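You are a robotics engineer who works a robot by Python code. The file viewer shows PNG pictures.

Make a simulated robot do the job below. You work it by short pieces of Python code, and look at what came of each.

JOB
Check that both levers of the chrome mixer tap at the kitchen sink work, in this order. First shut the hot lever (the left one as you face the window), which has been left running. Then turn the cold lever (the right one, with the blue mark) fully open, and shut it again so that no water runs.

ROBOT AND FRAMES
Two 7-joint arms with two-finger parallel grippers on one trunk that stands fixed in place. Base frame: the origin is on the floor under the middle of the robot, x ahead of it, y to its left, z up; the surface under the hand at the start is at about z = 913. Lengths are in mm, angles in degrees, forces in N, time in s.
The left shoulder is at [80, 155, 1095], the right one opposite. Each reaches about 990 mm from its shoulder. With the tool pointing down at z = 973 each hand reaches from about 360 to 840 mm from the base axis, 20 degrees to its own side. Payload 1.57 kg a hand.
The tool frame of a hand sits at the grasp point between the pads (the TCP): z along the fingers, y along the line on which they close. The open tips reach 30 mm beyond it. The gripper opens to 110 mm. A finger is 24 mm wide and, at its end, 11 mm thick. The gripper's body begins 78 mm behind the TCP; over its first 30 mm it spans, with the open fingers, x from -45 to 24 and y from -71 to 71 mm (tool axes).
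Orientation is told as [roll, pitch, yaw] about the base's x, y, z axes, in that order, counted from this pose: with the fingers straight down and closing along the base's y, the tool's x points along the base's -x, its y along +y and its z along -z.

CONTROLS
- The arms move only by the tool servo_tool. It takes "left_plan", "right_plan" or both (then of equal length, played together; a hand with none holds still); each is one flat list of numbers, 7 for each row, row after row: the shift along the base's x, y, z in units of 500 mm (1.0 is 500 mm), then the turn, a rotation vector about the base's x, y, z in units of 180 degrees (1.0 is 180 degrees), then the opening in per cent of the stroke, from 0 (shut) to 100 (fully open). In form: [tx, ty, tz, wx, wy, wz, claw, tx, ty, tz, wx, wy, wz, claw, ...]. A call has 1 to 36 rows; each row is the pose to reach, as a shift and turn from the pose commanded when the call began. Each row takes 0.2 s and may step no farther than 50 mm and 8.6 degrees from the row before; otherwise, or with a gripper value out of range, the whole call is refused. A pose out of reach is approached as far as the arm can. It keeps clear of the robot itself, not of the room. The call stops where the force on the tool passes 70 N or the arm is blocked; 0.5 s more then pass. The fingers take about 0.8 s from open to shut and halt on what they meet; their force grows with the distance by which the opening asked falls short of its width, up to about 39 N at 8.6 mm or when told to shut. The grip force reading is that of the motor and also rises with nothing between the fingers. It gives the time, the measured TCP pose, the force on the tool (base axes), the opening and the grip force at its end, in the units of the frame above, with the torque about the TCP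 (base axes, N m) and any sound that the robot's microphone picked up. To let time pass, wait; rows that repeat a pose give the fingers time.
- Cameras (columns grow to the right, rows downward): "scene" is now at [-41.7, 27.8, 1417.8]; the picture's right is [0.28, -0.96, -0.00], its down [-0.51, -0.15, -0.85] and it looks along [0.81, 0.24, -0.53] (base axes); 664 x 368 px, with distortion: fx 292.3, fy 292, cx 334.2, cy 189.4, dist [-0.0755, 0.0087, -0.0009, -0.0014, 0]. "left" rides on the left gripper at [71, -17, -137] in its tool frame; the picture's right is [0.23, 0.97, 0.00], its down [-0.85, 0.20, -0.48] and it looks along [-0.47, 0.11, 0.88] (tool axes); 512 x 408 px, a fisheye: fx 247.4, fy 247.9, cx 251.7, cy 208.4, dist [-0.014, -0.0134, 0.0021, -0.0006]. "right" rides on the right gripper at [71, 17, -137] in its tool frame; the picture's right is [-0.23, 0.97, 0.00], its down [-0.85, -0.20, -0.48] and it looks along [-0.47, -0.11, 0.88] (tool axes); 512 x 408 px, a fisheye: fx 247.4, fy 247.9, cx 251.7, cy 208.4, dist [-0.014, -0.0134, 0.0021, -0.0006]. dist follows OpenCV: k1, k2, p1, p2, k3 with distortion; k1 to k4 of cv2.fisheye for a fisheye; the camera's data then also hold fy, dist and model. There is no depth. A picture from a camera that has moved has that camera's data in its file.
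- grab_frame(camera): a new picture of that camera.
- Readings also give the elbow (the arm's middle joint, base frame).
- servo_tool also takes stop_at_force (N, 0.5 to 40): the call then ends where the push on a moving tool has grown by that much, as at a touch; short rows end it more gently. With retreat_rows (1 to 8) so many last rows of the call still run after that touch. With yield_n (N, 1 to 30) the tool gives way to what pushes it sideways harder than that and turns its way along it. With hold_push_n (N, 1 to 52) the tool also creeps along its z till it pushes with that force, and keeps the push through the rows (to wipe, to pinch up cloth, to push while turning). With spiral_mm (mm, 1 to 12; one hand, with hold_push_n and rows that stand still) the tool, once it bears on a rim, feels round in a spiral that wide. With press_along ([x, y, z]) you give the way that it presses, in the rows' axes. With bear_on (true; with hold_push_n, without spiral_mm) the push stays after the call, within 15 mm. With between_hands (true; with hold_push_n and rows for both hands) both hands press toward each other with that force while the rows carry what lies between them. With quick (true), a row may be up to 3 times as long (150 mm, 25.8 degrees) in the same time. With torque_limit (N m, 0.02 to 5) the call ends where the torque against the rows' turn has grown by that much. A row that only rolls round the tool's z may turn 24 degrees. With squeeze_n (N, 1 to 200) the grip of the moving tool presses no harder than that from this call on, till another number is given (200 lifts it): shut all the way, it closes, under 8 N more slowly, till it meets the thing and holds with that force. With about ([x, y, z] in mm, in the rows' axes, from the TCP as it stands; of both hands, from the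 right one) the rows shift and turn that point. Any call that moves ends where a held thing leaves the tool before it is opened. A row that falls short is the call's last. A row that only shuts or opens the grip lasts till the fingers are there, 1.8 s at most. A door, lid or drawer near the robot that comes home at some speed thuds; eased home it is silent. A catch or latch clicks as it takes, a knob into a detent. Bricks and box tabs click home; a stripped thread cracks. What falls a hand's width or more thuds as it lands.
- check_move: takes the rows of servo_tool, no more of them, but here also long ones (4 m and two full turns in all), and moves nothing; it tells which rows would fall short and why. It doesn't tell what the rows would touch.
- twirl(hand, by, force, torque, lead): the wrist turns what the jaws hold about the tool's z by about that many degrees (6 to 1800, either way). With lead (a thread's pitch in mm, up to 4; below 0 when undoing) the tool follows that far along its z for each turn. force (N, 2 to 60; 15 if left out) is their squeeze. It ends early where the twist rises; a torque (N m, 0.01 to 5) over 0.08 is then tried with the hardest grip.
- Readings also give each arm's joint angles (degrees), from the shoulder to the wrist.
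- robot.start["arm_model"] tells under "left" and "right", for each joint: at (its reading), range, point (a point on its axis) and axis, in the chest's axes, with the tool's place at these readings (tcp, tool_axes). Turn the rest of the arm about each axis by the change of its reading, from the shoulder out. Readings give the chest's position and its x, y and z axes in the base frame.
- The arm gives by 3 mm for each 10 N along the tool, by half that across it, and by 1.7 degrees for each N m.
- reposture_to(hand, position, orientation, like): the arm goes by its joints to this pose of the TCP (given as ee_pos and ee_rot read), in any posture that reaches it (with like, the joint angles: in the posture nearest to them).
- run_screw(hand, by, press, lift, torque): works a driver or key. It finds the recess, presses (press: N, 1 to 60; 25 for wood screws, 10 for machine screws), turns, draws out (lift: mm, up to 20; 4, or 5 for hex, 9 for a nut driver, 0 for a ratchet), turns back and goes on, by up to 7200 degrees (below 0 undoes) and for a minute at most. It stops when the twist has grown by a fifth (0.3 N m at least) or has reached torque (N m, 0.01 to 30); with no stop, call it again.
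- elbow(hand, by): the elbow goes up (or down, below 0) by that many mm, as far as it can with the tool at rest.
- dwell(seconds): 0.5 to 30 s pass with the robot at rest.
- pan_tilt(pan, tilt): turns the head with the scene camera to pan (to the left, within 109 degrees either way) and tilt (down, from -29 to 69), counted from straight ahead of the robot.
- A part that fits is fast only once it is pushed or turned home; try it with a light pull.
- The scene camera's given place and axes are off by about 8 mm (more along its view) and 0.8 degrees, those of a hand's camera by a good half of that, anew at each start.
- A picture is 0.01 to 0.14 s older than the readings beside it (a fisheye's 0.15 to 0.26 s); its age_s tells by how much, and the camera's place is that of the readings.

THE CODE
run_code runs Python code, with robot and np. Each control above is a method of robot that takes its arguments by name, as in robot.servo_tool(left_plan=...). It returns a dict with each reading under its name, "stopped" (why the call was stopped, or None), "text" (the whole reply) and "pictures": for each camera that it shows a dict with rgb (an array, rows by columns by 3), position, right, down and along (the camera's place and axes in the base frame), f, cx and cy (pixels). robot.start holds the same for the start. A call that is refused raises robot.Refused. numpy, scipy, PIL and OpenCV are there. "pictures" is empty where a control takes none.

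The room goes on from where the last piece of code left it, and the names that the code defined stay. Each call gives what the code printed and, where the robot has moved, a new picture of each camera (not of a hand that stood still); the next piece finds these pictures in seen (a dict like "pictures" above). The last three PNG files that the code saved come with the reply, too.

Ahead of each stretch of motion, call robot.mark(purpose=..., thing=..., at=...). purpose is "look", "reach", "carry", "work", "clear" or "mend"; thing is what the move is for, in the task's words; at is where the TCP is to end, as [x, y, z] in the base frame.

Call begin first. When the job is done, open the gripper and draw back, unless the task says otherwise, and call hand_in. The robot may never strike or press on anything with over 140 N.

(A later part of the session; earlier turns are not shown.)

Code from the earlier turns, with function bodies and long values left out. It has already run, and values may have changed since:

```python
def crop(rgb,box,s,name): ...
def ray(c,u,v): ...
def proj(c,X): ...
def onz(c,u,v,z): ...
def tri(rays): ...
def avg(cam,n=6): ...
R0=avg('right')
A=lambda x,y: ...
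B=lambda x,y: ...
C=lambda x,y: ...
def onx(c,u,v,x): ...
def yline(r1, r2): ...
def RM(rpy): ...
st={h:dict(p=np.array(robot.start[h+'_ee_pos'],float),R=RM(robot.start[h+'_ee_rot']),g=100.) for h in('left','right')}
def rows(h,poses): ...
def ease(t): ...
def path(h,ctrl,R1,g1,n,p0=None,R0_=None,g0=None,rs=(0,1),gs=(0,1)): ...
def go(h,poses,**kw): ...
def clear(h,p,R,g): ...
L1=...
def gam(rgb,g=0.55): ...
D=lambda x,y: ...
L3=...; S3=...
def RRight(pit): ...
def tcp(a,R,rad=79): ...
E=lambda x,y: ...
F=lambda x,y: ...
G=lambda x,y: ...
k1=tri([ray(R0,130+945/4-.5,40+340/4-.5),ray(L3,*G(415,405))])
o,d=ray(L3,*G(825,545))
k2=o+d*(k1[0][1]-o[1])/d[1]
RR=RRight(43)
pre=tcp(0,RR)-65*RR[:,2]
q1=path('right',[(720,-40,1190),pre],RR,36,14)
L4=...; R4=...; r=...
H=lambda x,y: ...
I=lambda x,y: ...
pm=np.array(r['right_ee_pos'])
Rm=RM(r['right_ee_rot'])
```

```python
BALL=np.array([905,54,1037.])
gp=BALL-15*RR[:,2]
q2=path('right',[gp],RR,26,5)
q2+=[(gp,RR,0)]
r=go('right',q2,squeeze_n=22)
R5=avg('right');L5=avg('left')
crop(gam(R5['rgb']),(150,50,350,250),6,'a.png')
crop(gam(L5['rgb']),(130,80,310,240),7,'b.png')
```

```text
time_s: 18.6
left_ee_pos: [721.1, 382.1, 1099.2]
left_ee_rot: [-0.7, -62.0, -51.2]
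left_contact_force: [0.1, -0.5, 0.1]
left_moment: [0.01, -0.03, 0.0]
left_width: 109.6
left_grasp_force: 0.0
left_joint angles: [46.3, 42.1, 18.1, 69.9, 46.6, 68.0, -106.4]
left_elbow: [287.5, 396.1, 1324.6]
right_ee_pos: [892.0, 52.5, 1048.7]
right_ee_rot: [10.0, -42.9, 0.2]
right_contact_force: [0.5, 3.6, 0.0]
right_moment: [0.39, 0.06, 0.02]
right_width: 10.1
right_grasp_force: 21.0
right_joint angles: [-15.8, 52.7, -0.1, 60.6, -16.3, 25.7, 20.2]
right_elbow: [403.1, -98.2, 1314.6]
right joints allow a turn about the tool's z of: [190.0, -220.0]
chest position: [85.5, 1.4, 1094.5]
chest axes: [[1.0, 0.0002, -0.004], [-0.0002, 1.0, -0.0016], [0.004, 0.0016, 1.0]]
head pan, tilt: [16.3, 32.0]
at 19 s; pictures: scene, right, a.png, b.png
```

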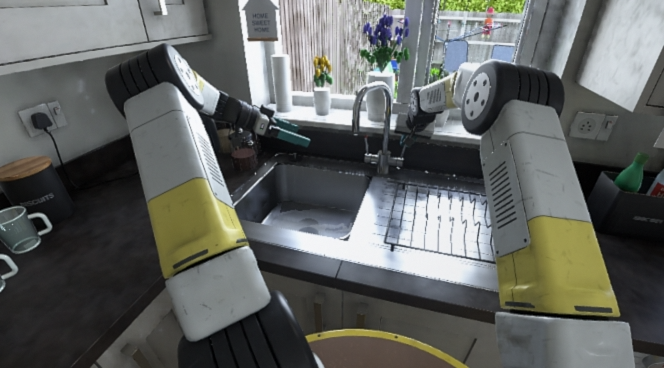

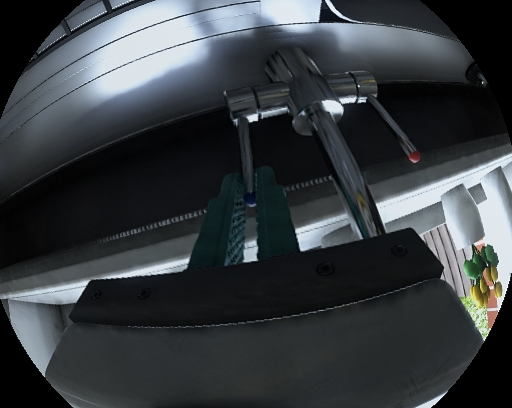

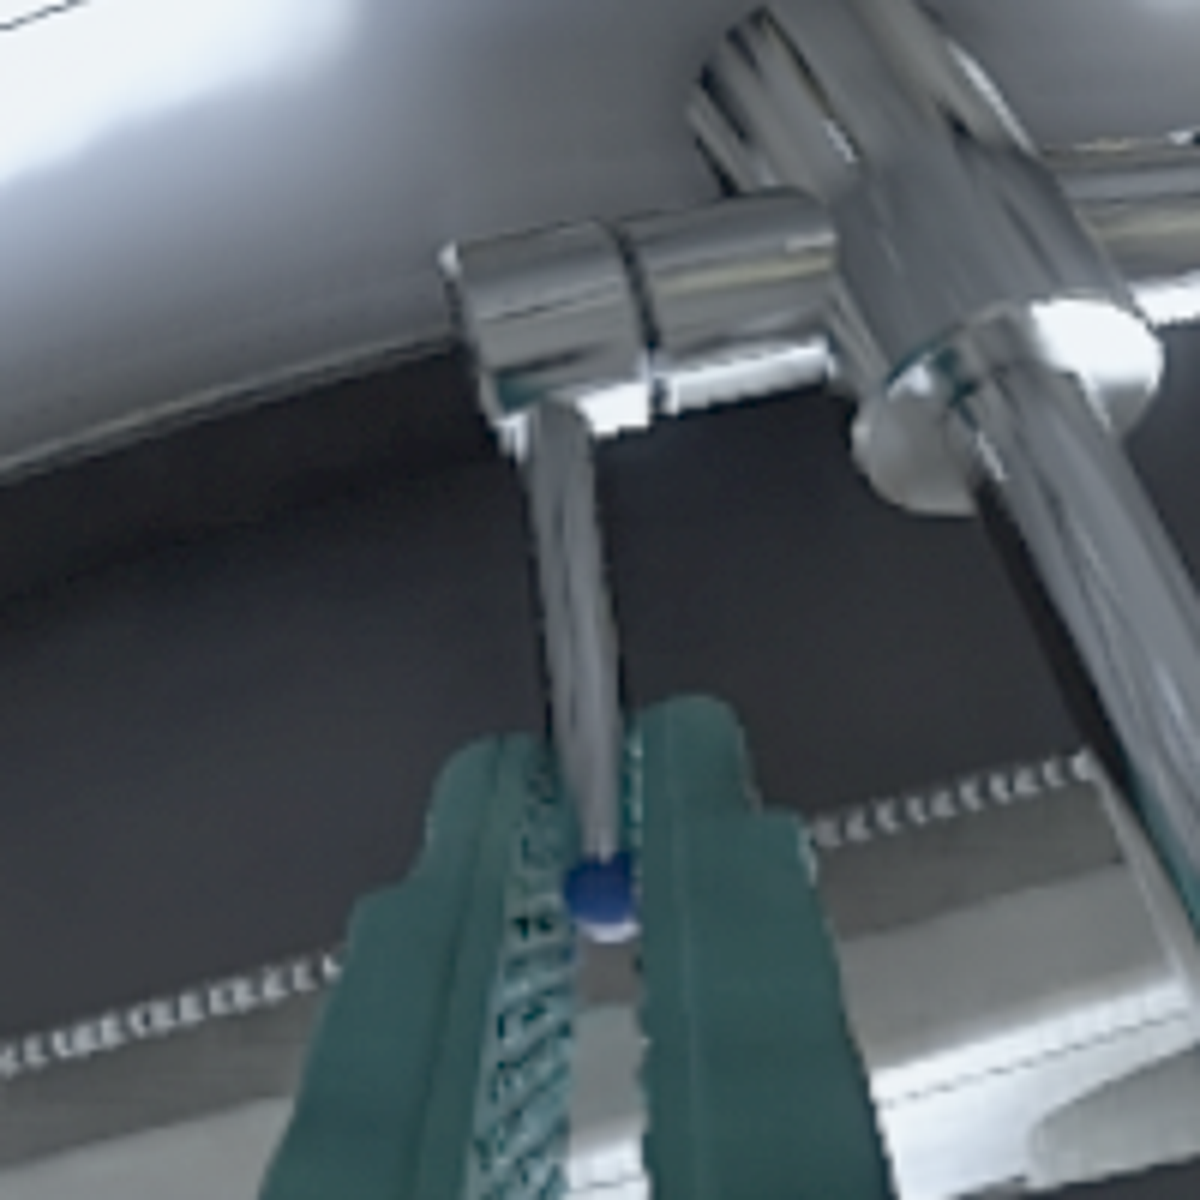

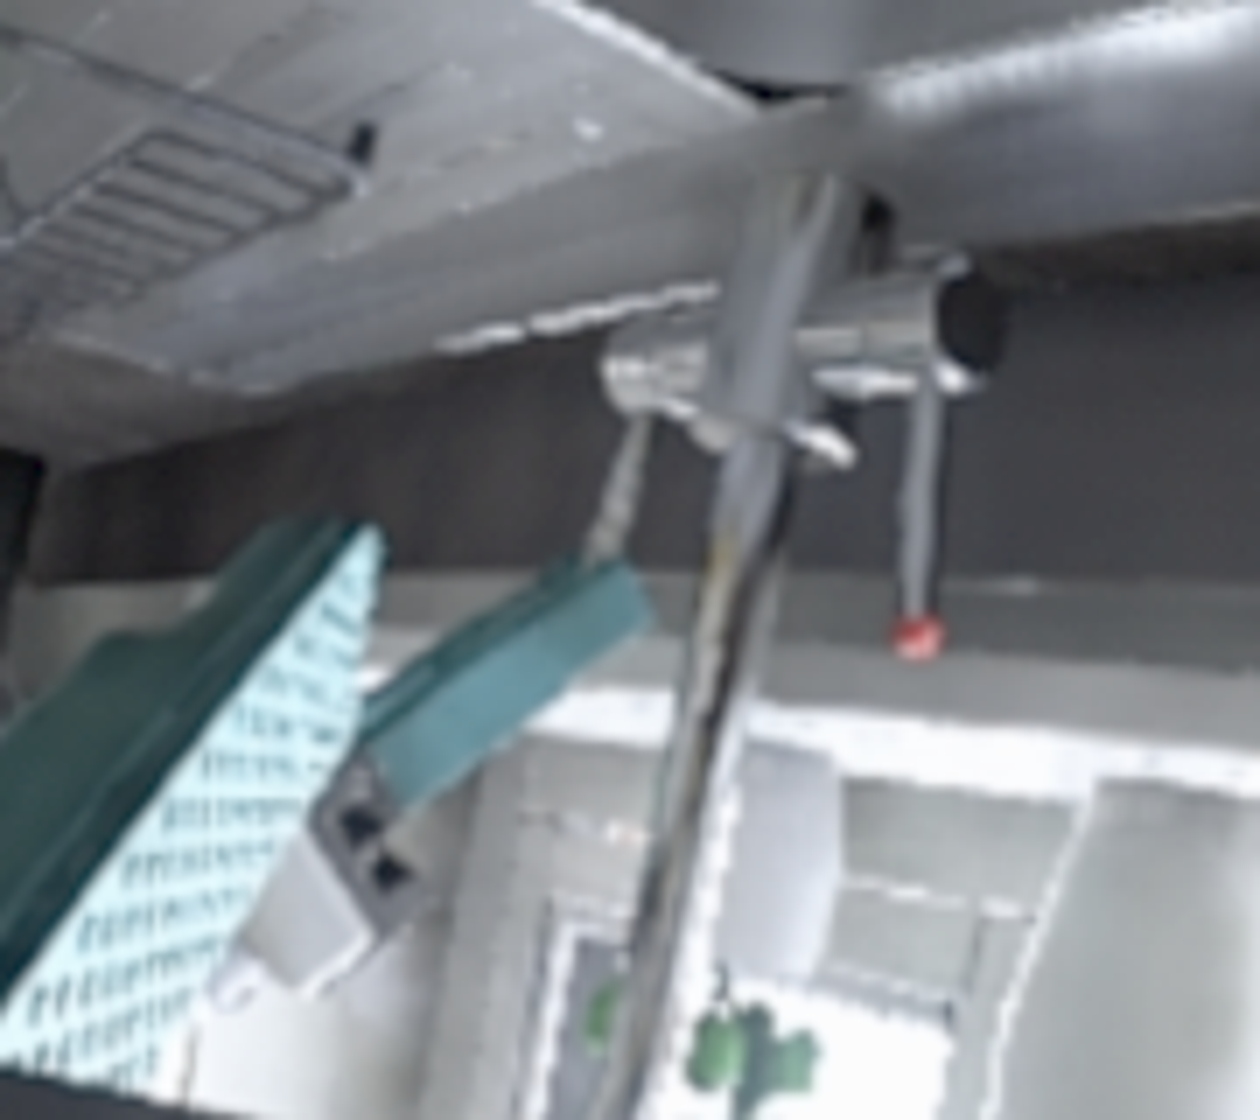

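```python
RAD=80
def arc(a):
    t=np.radians(a);return gp+np.array([-RAD*np.sin(t),1.3,RAD*(np.cos(t)-1)])
angs=list(np.linspace(3.5,84,24))+list(np.linspace(86,100,12))
robot.mark(purpose='work',thing='cold lever',at=[float(x) for x in arc(90)])
r=go('right',[(arc(a),RR,0) for a in angs],stop_at_force=13)
R6=avg('right');L6=avg('left');S6=avg('scene')
crop(gam(R6['rgb']),(150,80,350,280),6,'a.png')
crop(gam(L6['rgb']),(130,60,310,220),7,'b.png')
print(arc(90),proj(L6,[[905-83*np.sin(a),54,953+83*np.cos(a)] for a in np.radians([70,80,90])]))
```

```text
time_s: 24.2
left_ee_pos: [721.0, 382.1, 1099.2]
left_ee_rot: [-0.7, -62.0, -51.2]
left_contact_force: [0.6, -0.3, 0.2]
left_moment: [-0.01, 0.0, -0.03]
left_width: 109.6
left_grasp_force: 0.1
left_joint angles: [46.4, 42.1, 18.1, 69.8, 46.6, 68.0, -106.5]
left_elbow: [287.6, 397.3, 1326.2]
right_ee_pos: [817.9, 52.4, 987.3]
right_ee_rot: [9.7, -43.9, 0.8]
right_contact_force: [4.3, -0.7, 0.3]
right_moment: [0.08, -0.19, 0.25]
right_width: 9.8
right_grasp_force: 22.7
right_joint angles: [-23.6, 46.3, -10.7, 86.3, -17.8, 5.7, 27.9]
right_elbow: [367.3, -77.5, 1356.9]
right joints allow a turn about the tool's z of: [220.0, -240.0]
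chest position: [85.5, 1.1, 1094.5]
chest axes: [[1.0, 0.0, -0.004], [0.0, 1.0, -0.0014], [0.004, 0.0014, 1.0]]
head pan, tilt: [16.3, 32.0]
stopped in row 25 (right hand): the force on the tool changed by as much as was asked; the commanded pose now lies on the row's line, as far along as the tool got
[814.9  52.8 967.8] [[188.6 132.8]
 [188.8 125.7]
 [190.2 118.9]]
at 26 s; pictures: scene, right, a.png, b.png
```

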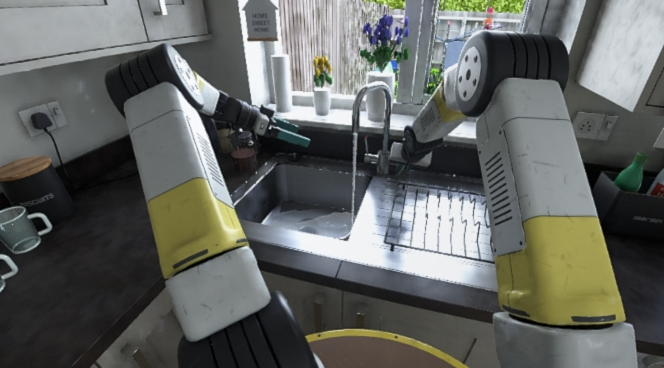

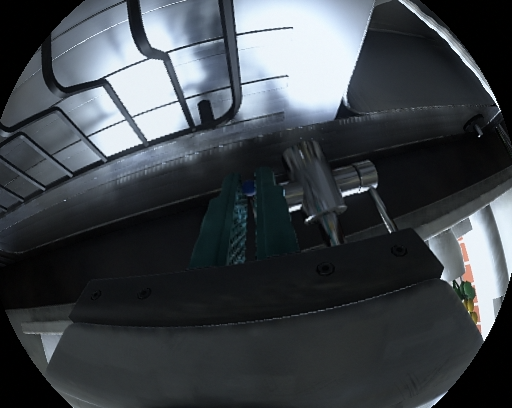

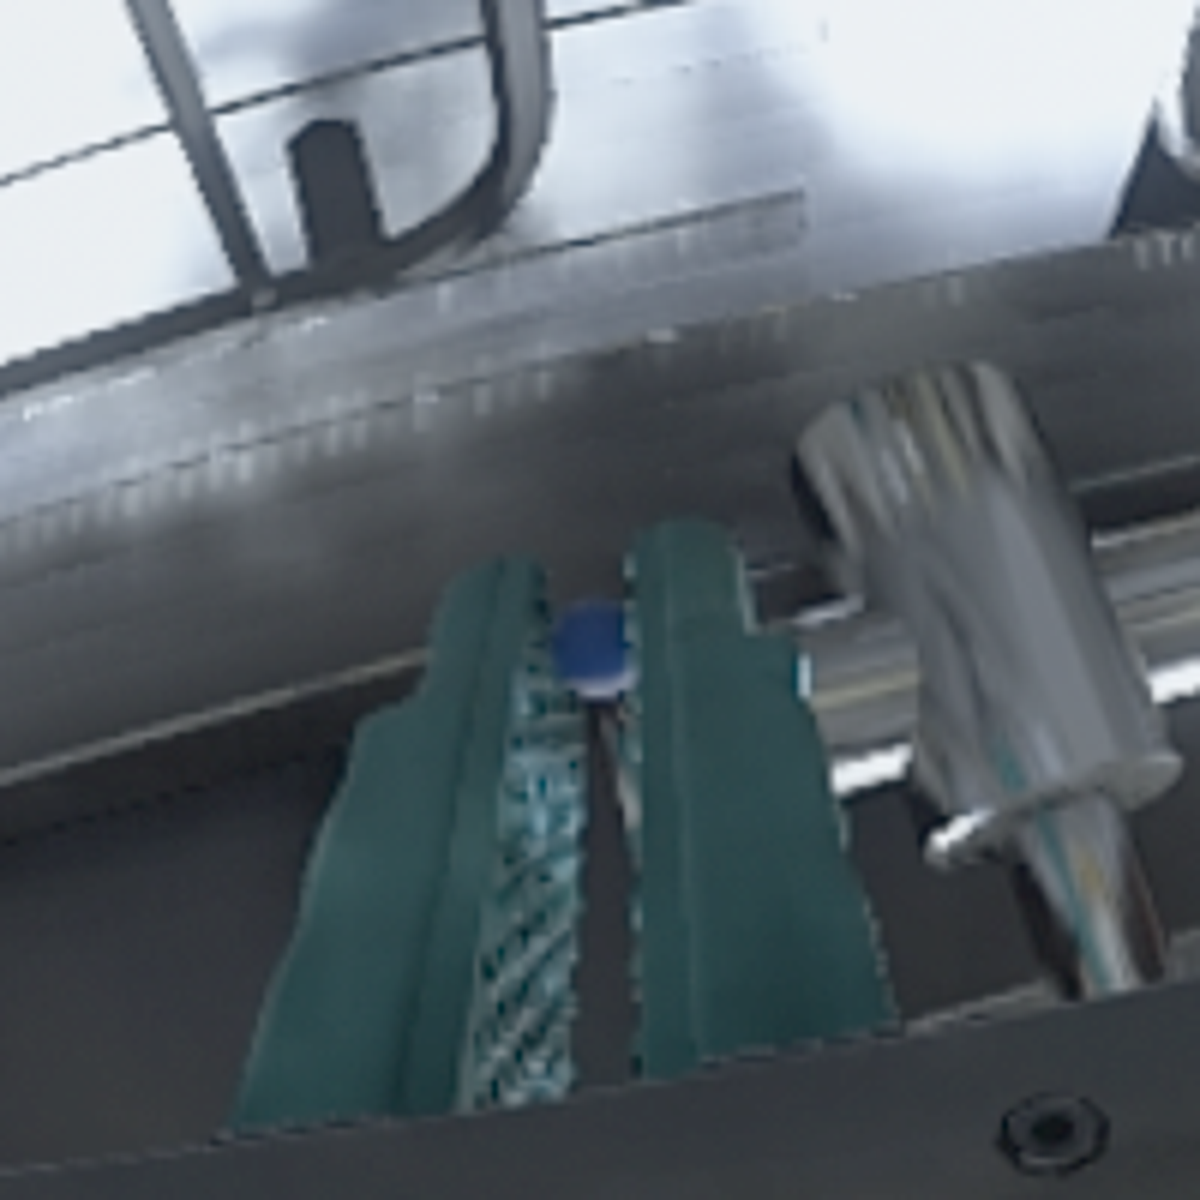

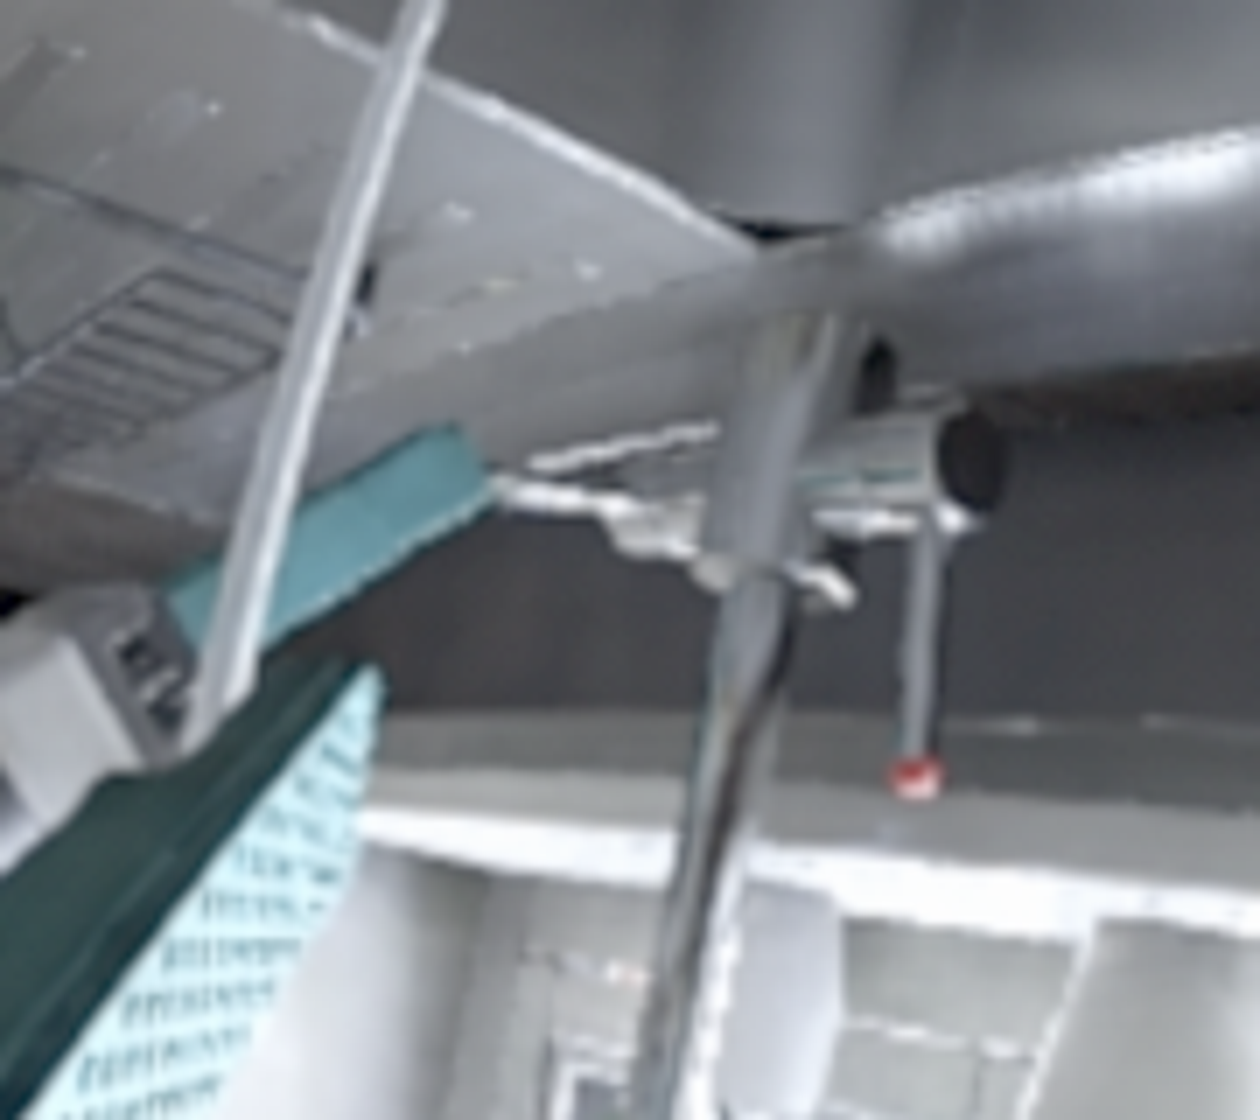

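```python
J=lambda x,y:(150+x/6-.5,80+y/6-.5);K=lambda x,y:(130+x/7-.5,60+y/7-.5)
def ony(c,u,v,y):
    o,d=ray(c,u,v); return o+d*(y-o[1])/d[1]
print('ball px',J(598,650))
for a in (70,75,80,85,90):
    t=np.radians(a);b=np.array([904.5-83*np.sin(t),53.5,953.4+83*np.cos(t)])
    print(a,proj(R6,b),(b-np.array(r['right_ee_pos']))@RM(r['right_ee_rot']))
s1=ony(L6,*K(505,490),57.5);s2=ony(L6,*K(625,505),62.5);print(s1,s2,np.degrees(np.arctan2(s2[0]-s1[0],s1[2]-s2[2])))
crop(gam(L6['rgb']),(70,80,250,190),8,'b.png')
```

```text
ball px (249.16666666666669, 187.83333333333331)
70 [[253.9 205.9]] [-2.4 -0.7 10. ]
75 [[250.9 195.5]] [ 4.  -1.3 13.4]
80 [[248.  185.4]] [10.  -1.9 17.3]
85 [[245.1 175.8]] [15.7 -2.7 21.8]
90 [[242.3 166.7]] [20.9 -3.5 26.7]
[852.2  57.5 966.2] [891.2  62.5 957.9] 78.0471202070699
at 26 s; pictures: b.png
```

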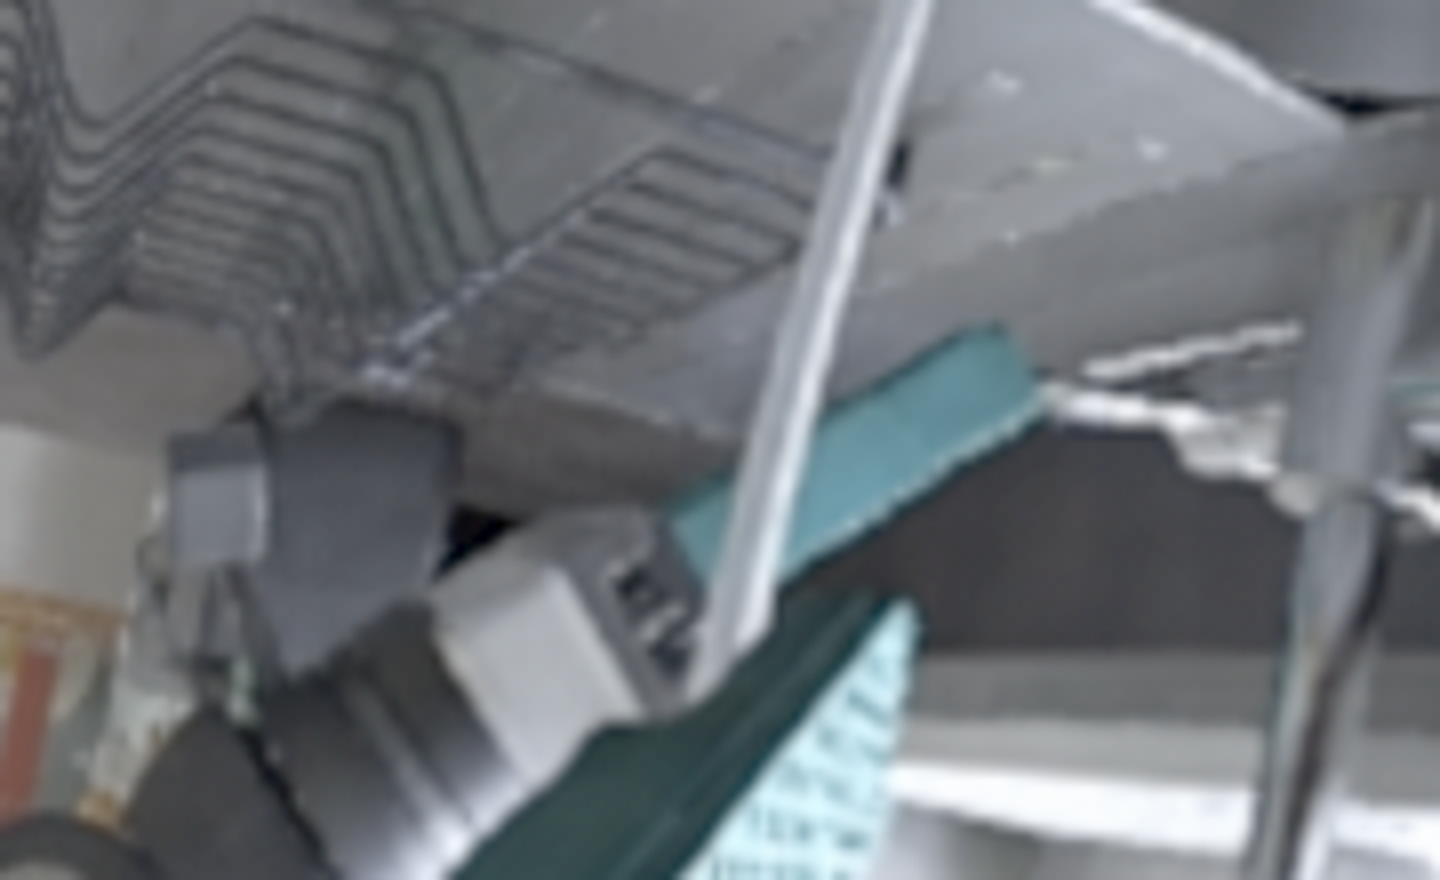

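```python
p0=st['right']['p'].copy();Rn=st['right']['R'].copy()
def darc(a,a0,rad=75):
    t,t0=np.radians([a,a0]);return rad*np.array([-np.sin(t)+np.sin(t0),0,np.cos(t)-np.cos(t0)])
r=go('right',[(p0+darc(a,79),Rn,0) for a in np.arange(80,98,1.0)],stop_at_force=14)
R7=avg('right',3);L7=avg('left',3)
crop(gam(R7['rgb']),(150,80,350,280),6,'a.png')
crop(gam(L7['rgb']),(130,60,310,220),7,'b.png')
for a in (75,80,85,90):
    t=np.radians(a);b=np.array([904.5-83*np.sin(t),53.5,953.4+83*np.cos(t)])
    print(a,proj(R7,b))
```

```text
time_s: 30.9
left_ee_pos: [720.9, 382.2, 1099.2]
left_ee_rot: [-0.7, -62.0, -51.2]
left_contact_force: [-0.7, 0.8, 0.5]
left_moment: [-0.01, -0.02, -0.05]
left_width: 109.6
left_grasp_force: 0.1
left_joint angles: [46.3, 42.2, 18.1, 69.8, 46.5, 68.0, -106.4]
left_elbow: [287.6, 397.3, 1326.2]
right_ee_pos: [817.7, 52.4, 986.9]
right_ee_rot: [9.7, -44.3, 0.8]
right_contact_force: [-1.6, -1.0, 0.6]
right_moment: [0.06, -0.11, 0.14]
right_width: 9.8
right_grasp_force: 22.8
right_joint angles: [-23.8, 46.4, -11.0, 86.5, -17.7, 5.2, 27.9]
right_elbow: [368.9, -79.3, 1351.3]
right joints allow a turn about the tool's z of: [220.0, -250.0]
chest position: [85.1, 1.1, 1094.5]
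chest axes: [[1.0, 0.0001, -0.0036], [-0.0001, 1.0, -0.0014], [0.0036, 0.0014, 1.0]]
head pan, tilt: [16.3, 32.0]
stopped in row 9 (right hand): the force on the tool changed by as much as was asked; the commanded pose now lies on the row's line, as far along as the tool got
75 [[250.  196.6]]
80 [[247.1 186.4]]
85 [[244.2 176.6]]
90 [[241.4 167.5]]
at 31 s; pictures: scene, a.png, b.png
```

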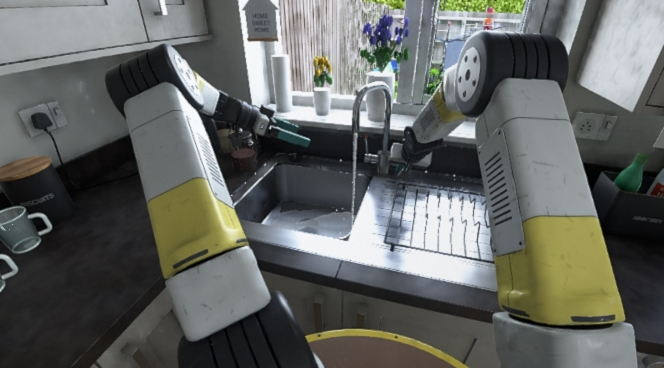

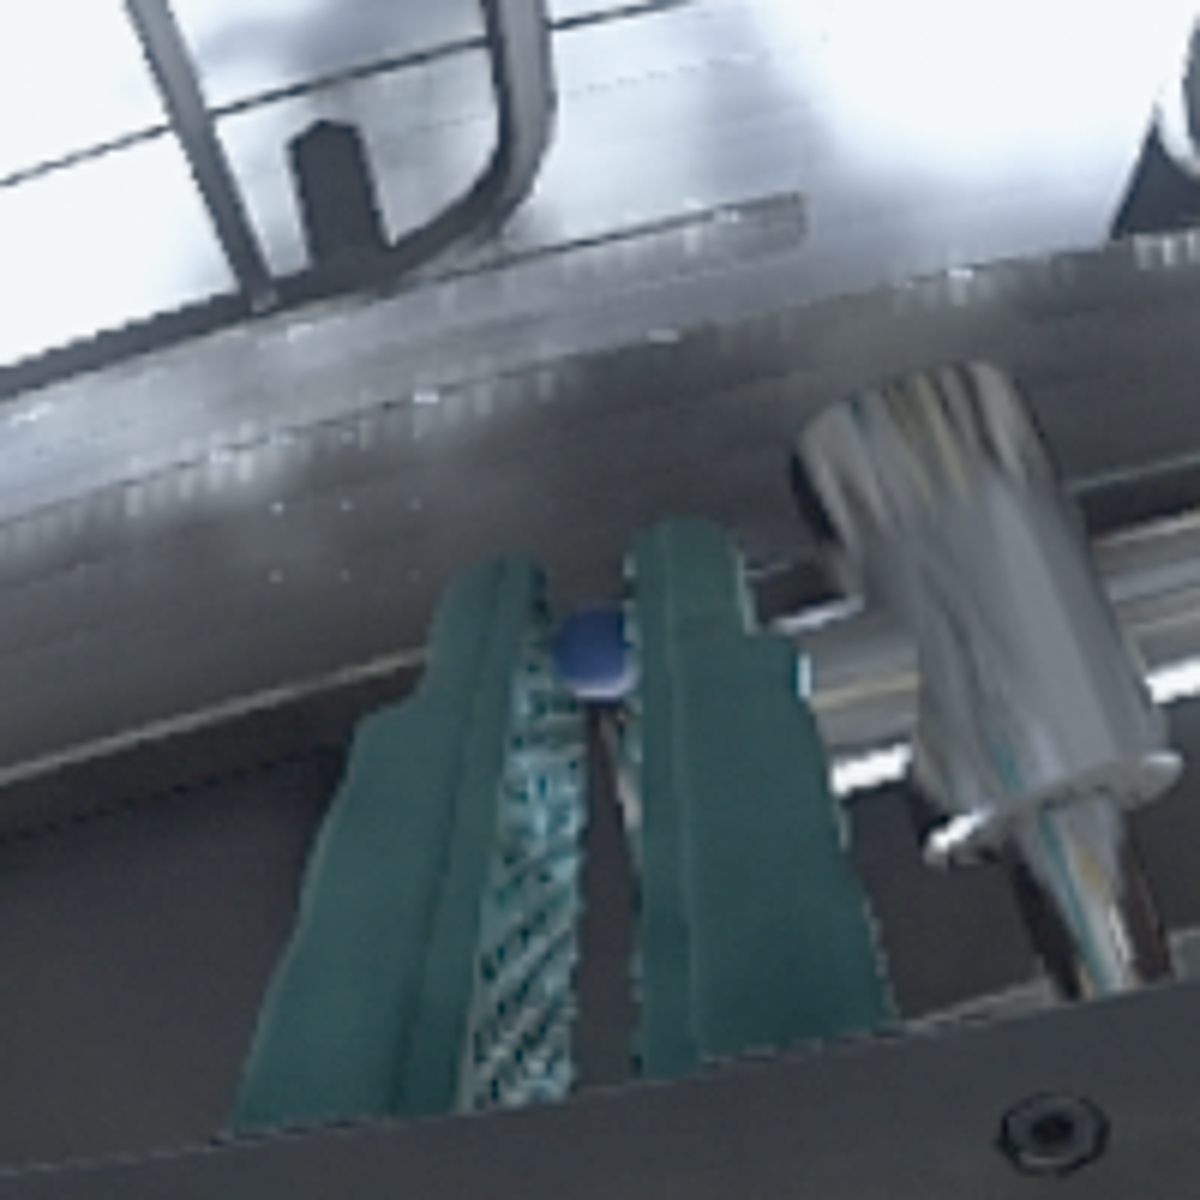

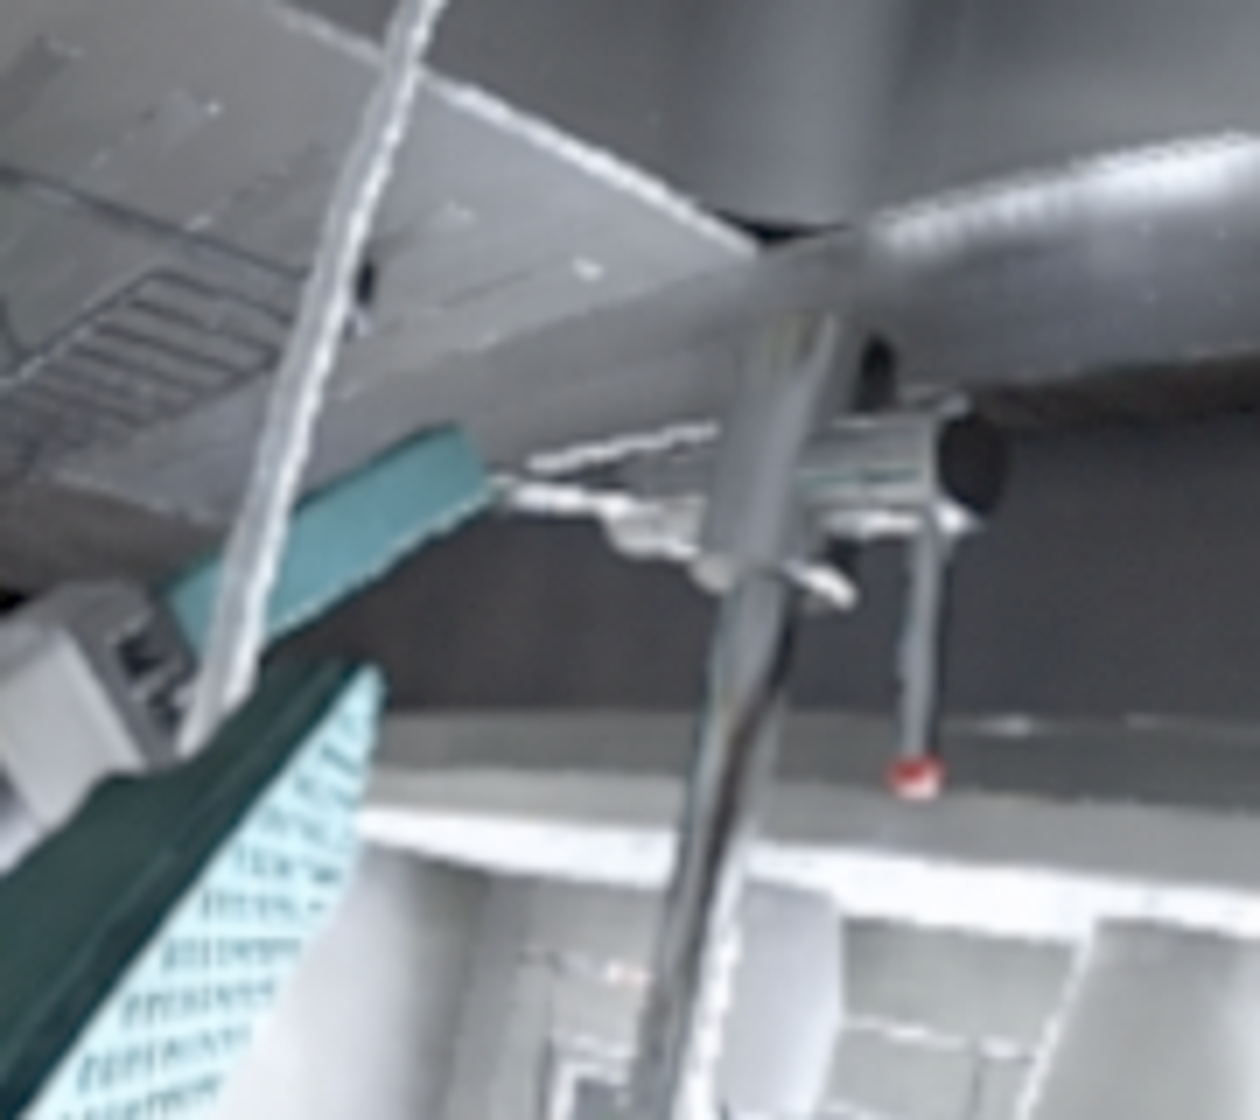

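```python
p0=st['right']['p'].copy();Rn=st['right']['R'].copy()
angs=list(np.linspace(76.3,2,21))+list(np.linspace(0,-15,13))
robot.mark(purpose='work',thing='cold lever',at=[892,52.5,1049])
r=go('right',[(p0+darc(a,80),Rn,0) for a in angs],stop_at_force=13)
R8=avg('right',3);L8=avg('left',3);S8=avg('scene',3)
crop(gam(R8['rgb']),(150,50,350,250),6,'a.png')
crop(gam(L8['rgb']),(130,80,310,240),7,'b.png')
```

```text
time_s: 37.2
left_ee_pos: [721.2, 382.1, 1099.2]
left_ee_rot: [-0.7, -62.0, -51.2]
left_contact_force: [-0.5, 1.0, 0.5]
left_moment: [0.03, 0.0, 0.02]
left_width: 109.6
left_grasp_force: 0.1
left_joint angles: [46.3, 42.2, 18.1, 69.7, 46.5, 68.0, -106.4]
left_elbow: [288.8, 398.3, 1322.1]
right_ee_pos: [891.9, 52.5, 1049.6]
right_ee_rot: [10.8, -43.7, -0.1]
right_contact_force: [-3.7, -0.1, 0.4]
right_moment: [0.34, 0.21, 0.08]
right_width: 10.1
right_grasp_force: 23.4
right_joint angles: [-15.6, 52.3, -0.2, 61.9, -15.5, 23.8, 19.3]
right_elbow: [401.6, -100.4, 1318.2]
right joints allow a turn about the tool's z of: [200.0, -220.0]
chest position: [85.2, 1.0, 1094.5]
chest axes: [[1.0, 0.0, -0.0036], [0.0, 1.0, -0.0013], [0.0036, 0.0013, 1.0]]
head pan, tilt: [16.3, 32.0]
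stopped in row 26 (right hand): the force on the tool changed by as much as was asked; the commanded pose now lies on the row's line, as far along as the tool got
at 37 s; pictures: scene, right, a.png, b.png
```

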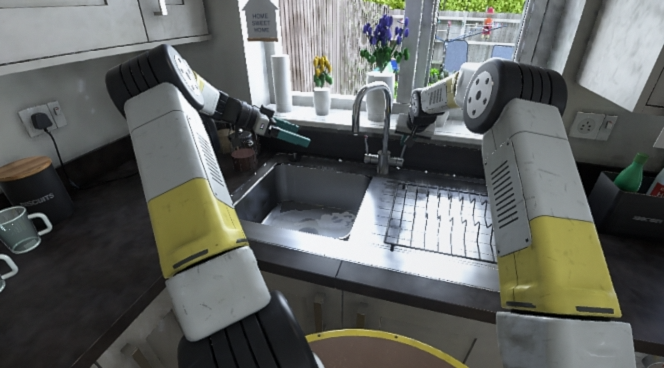

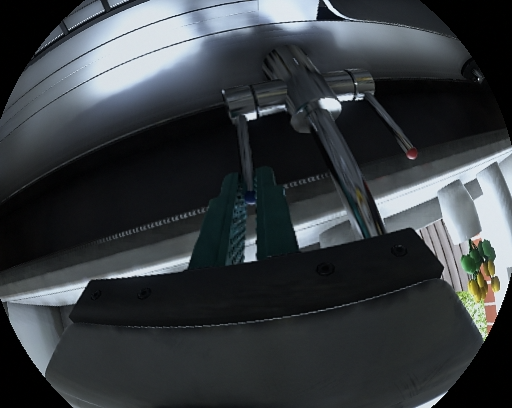

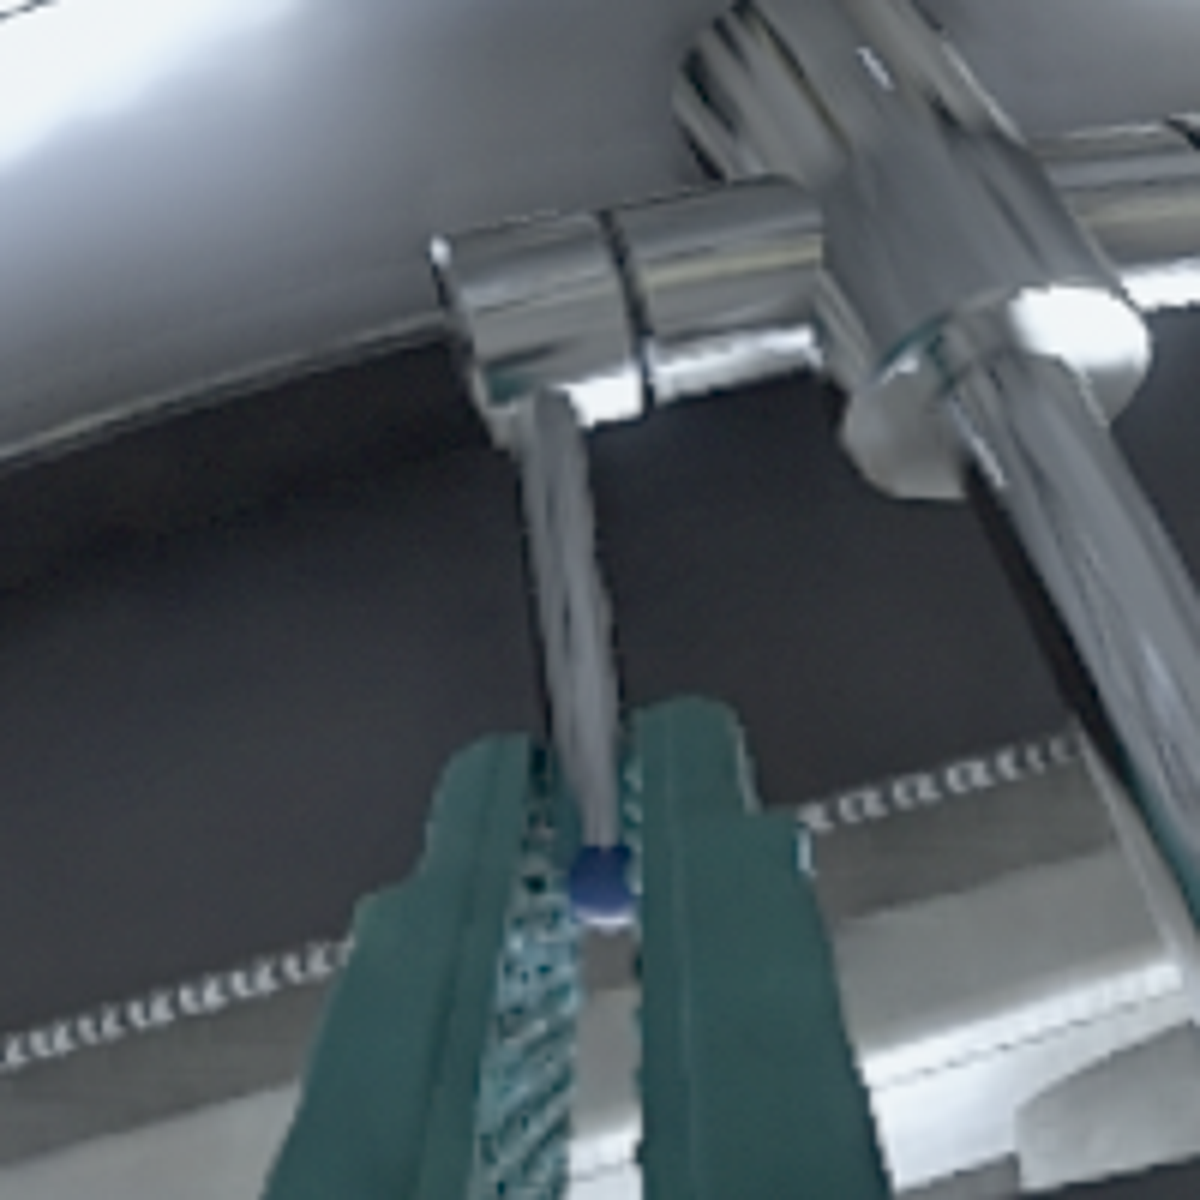

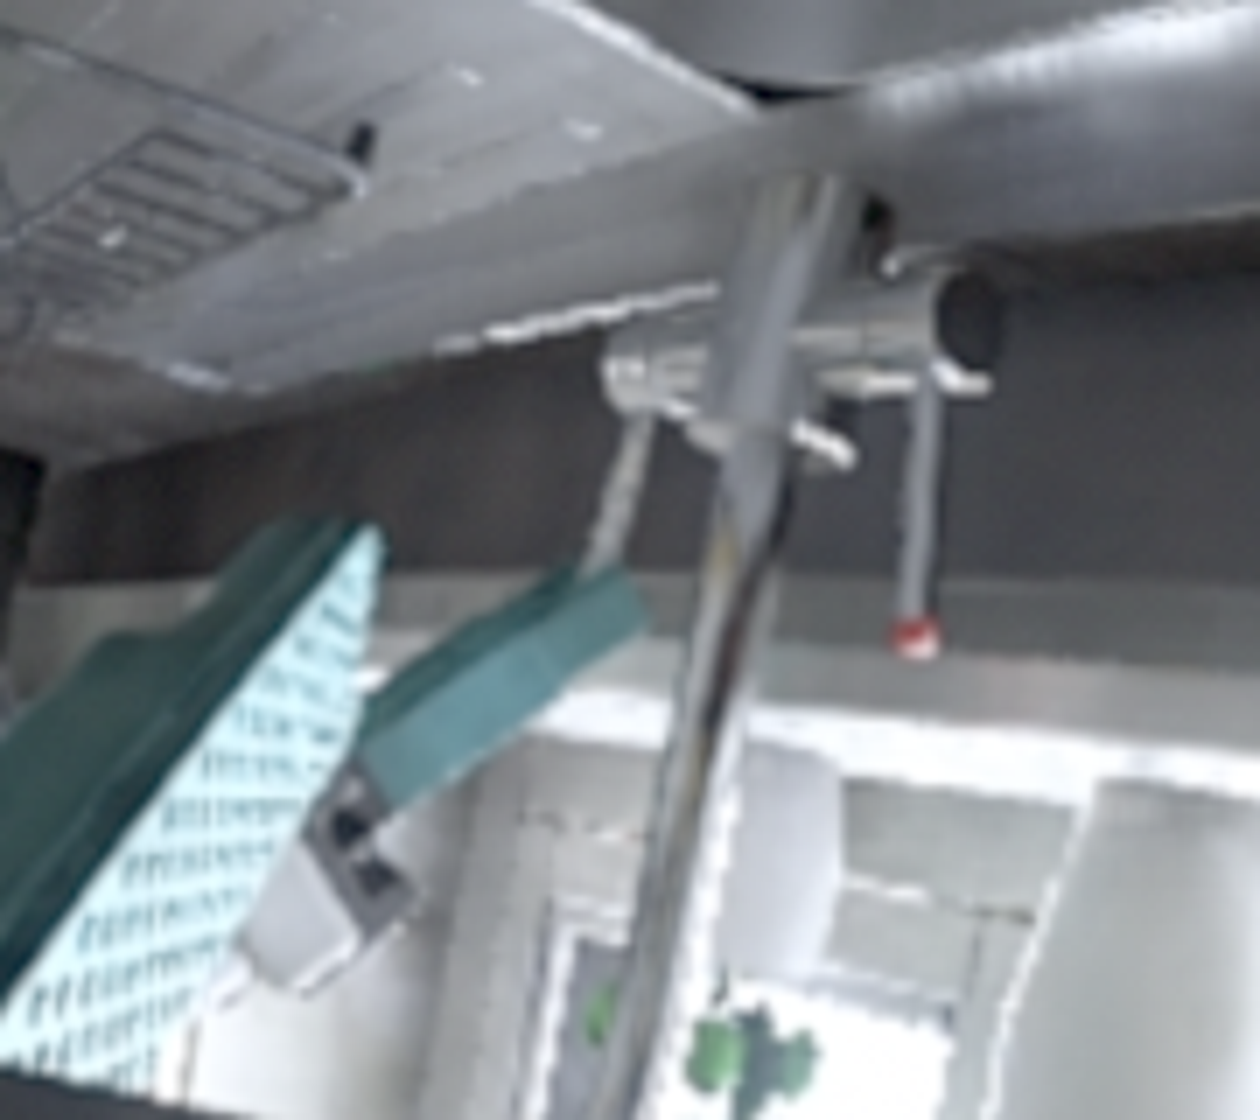

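```python
p0=st['right']['p'].copy();Rn=st['right']['R'].copy()
end=np.array([725,-70,1170.])
robot.mark(purpose='clear',thing='cold lever',at=[float(x) for x in end])
r=go('right',[(p0,Rn,30)])
q=path('right',[p0-110*Rn[:,2],end],Rn,100,10,gs=(0.45,1))
print(np.min([clear('right',*x) for x in q],0))
t=robot.check_move(right_plan=rows('right',q))['text'];print(t)
if r['right_width']>25 and 'every row' in t:
    r=go('right',q)
R9=avg('right');L9=avg('left');S9=avg('scene')
crop(gam(S9['rgb'],.7),(320,120,420,180),12,'a.png')
crop(gam(L9['rgb']),(130,80,310,240),7,'b.png')
crop(S9['rgb'],(220,0,620,300),4,'c.png')
```

```text
time_s: 38.4
left_ee_pos: [720.9, 382.0, 1099.3]
left_ee_rot: [-0.7, -62.0, -51.3]
left_contact_force: [-0.3, 0.7, -0.5]
left_mean force: [0.14, -0.18, -0.03]
left_moment: [-0.01, 0.01, 0.0]
left_width: 109.6
left_grasp_force: 0.1
left_joint angles: [46.4, 42.1, 18.2, 69.9, 46.5, 68.0, -106.5]
left_elbow: [290.7, 396.1, 1325.8]
right_ee_pos: [892.2, 51.5, 1049.2]
right_ee_rot: [10.9, -43.7, -0.1]
right_contact_force: [0.3, 0.2, -0.5]
right_mean force: [-0.25, 0.18, -0.21]
right_moment: [-0.03, 0.01, 0.0]
right_width: 33.0
right_grasp_force: 0.1
right_joint angles: [-15.4, 52.1, 0.0, 62.1, -15.5, 23.7, 19.3]
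right_elbow: [402.2, -98.7, 1316.8]
right joints allow a turn about the tool's z of: [200.0, -220.0]
chest position: [85.5, 1.1, 1094.5]
chest axes: [[1.0, 0.0, -0.0039], [0.0, 1.0, -0.0014], [0.0039, 0.0014, 1.0]]
head pan, tilt: [16.3, 32.0]
[ 19.1 103.2]
every row is in reach
time_s: 40.8
left_ee_pos: [721.0, 382.1, 1099.2]
left_ee_rot: [-0.7, -62.0, -51.2]
left_contact_force: [0.0, 0.7, -0.6]
left_moment: [0.02, -0.01, -0.06]
left_width: 109.6
left_grasp_force: 0.0
left_joint angles: [46.3, 42.3, 18.1, 69.6, 46.5, 68.1, -106.4]
left_elbow: [290.9, 398.9, 1323.8]
right_ee_pos: [726.9, -68.5, 1169.5]
right_ee_rot: [10.2, -44.3, 0.5]
right_contact_force: [0.3, 0.5, 0.5]
right_moment: [-0.02, 0.0, 0.01]
right_width: 110.1
right_grasp_force: 0.0
right_joint angles: [-6.4, 17.5, 3.9, 99.9, -11.8, 19.4, 10.9]
right_elbow: [233.2, -192.4, 1456.8]
right joints allow a turn about the tool's z of: [220.0, -220.0]
chest position: [84.8, 0.7, 1094.5]
chest axes: [[1.0, 0.0001, -0.0033], [-0.0001, 1.0, -0.001], [0.0033, 0.001, 1.0]]
head pan, tilt: [16.3, 32.0]
at 41 s; pictures: scene, right, a.png, b.png, c.png
```

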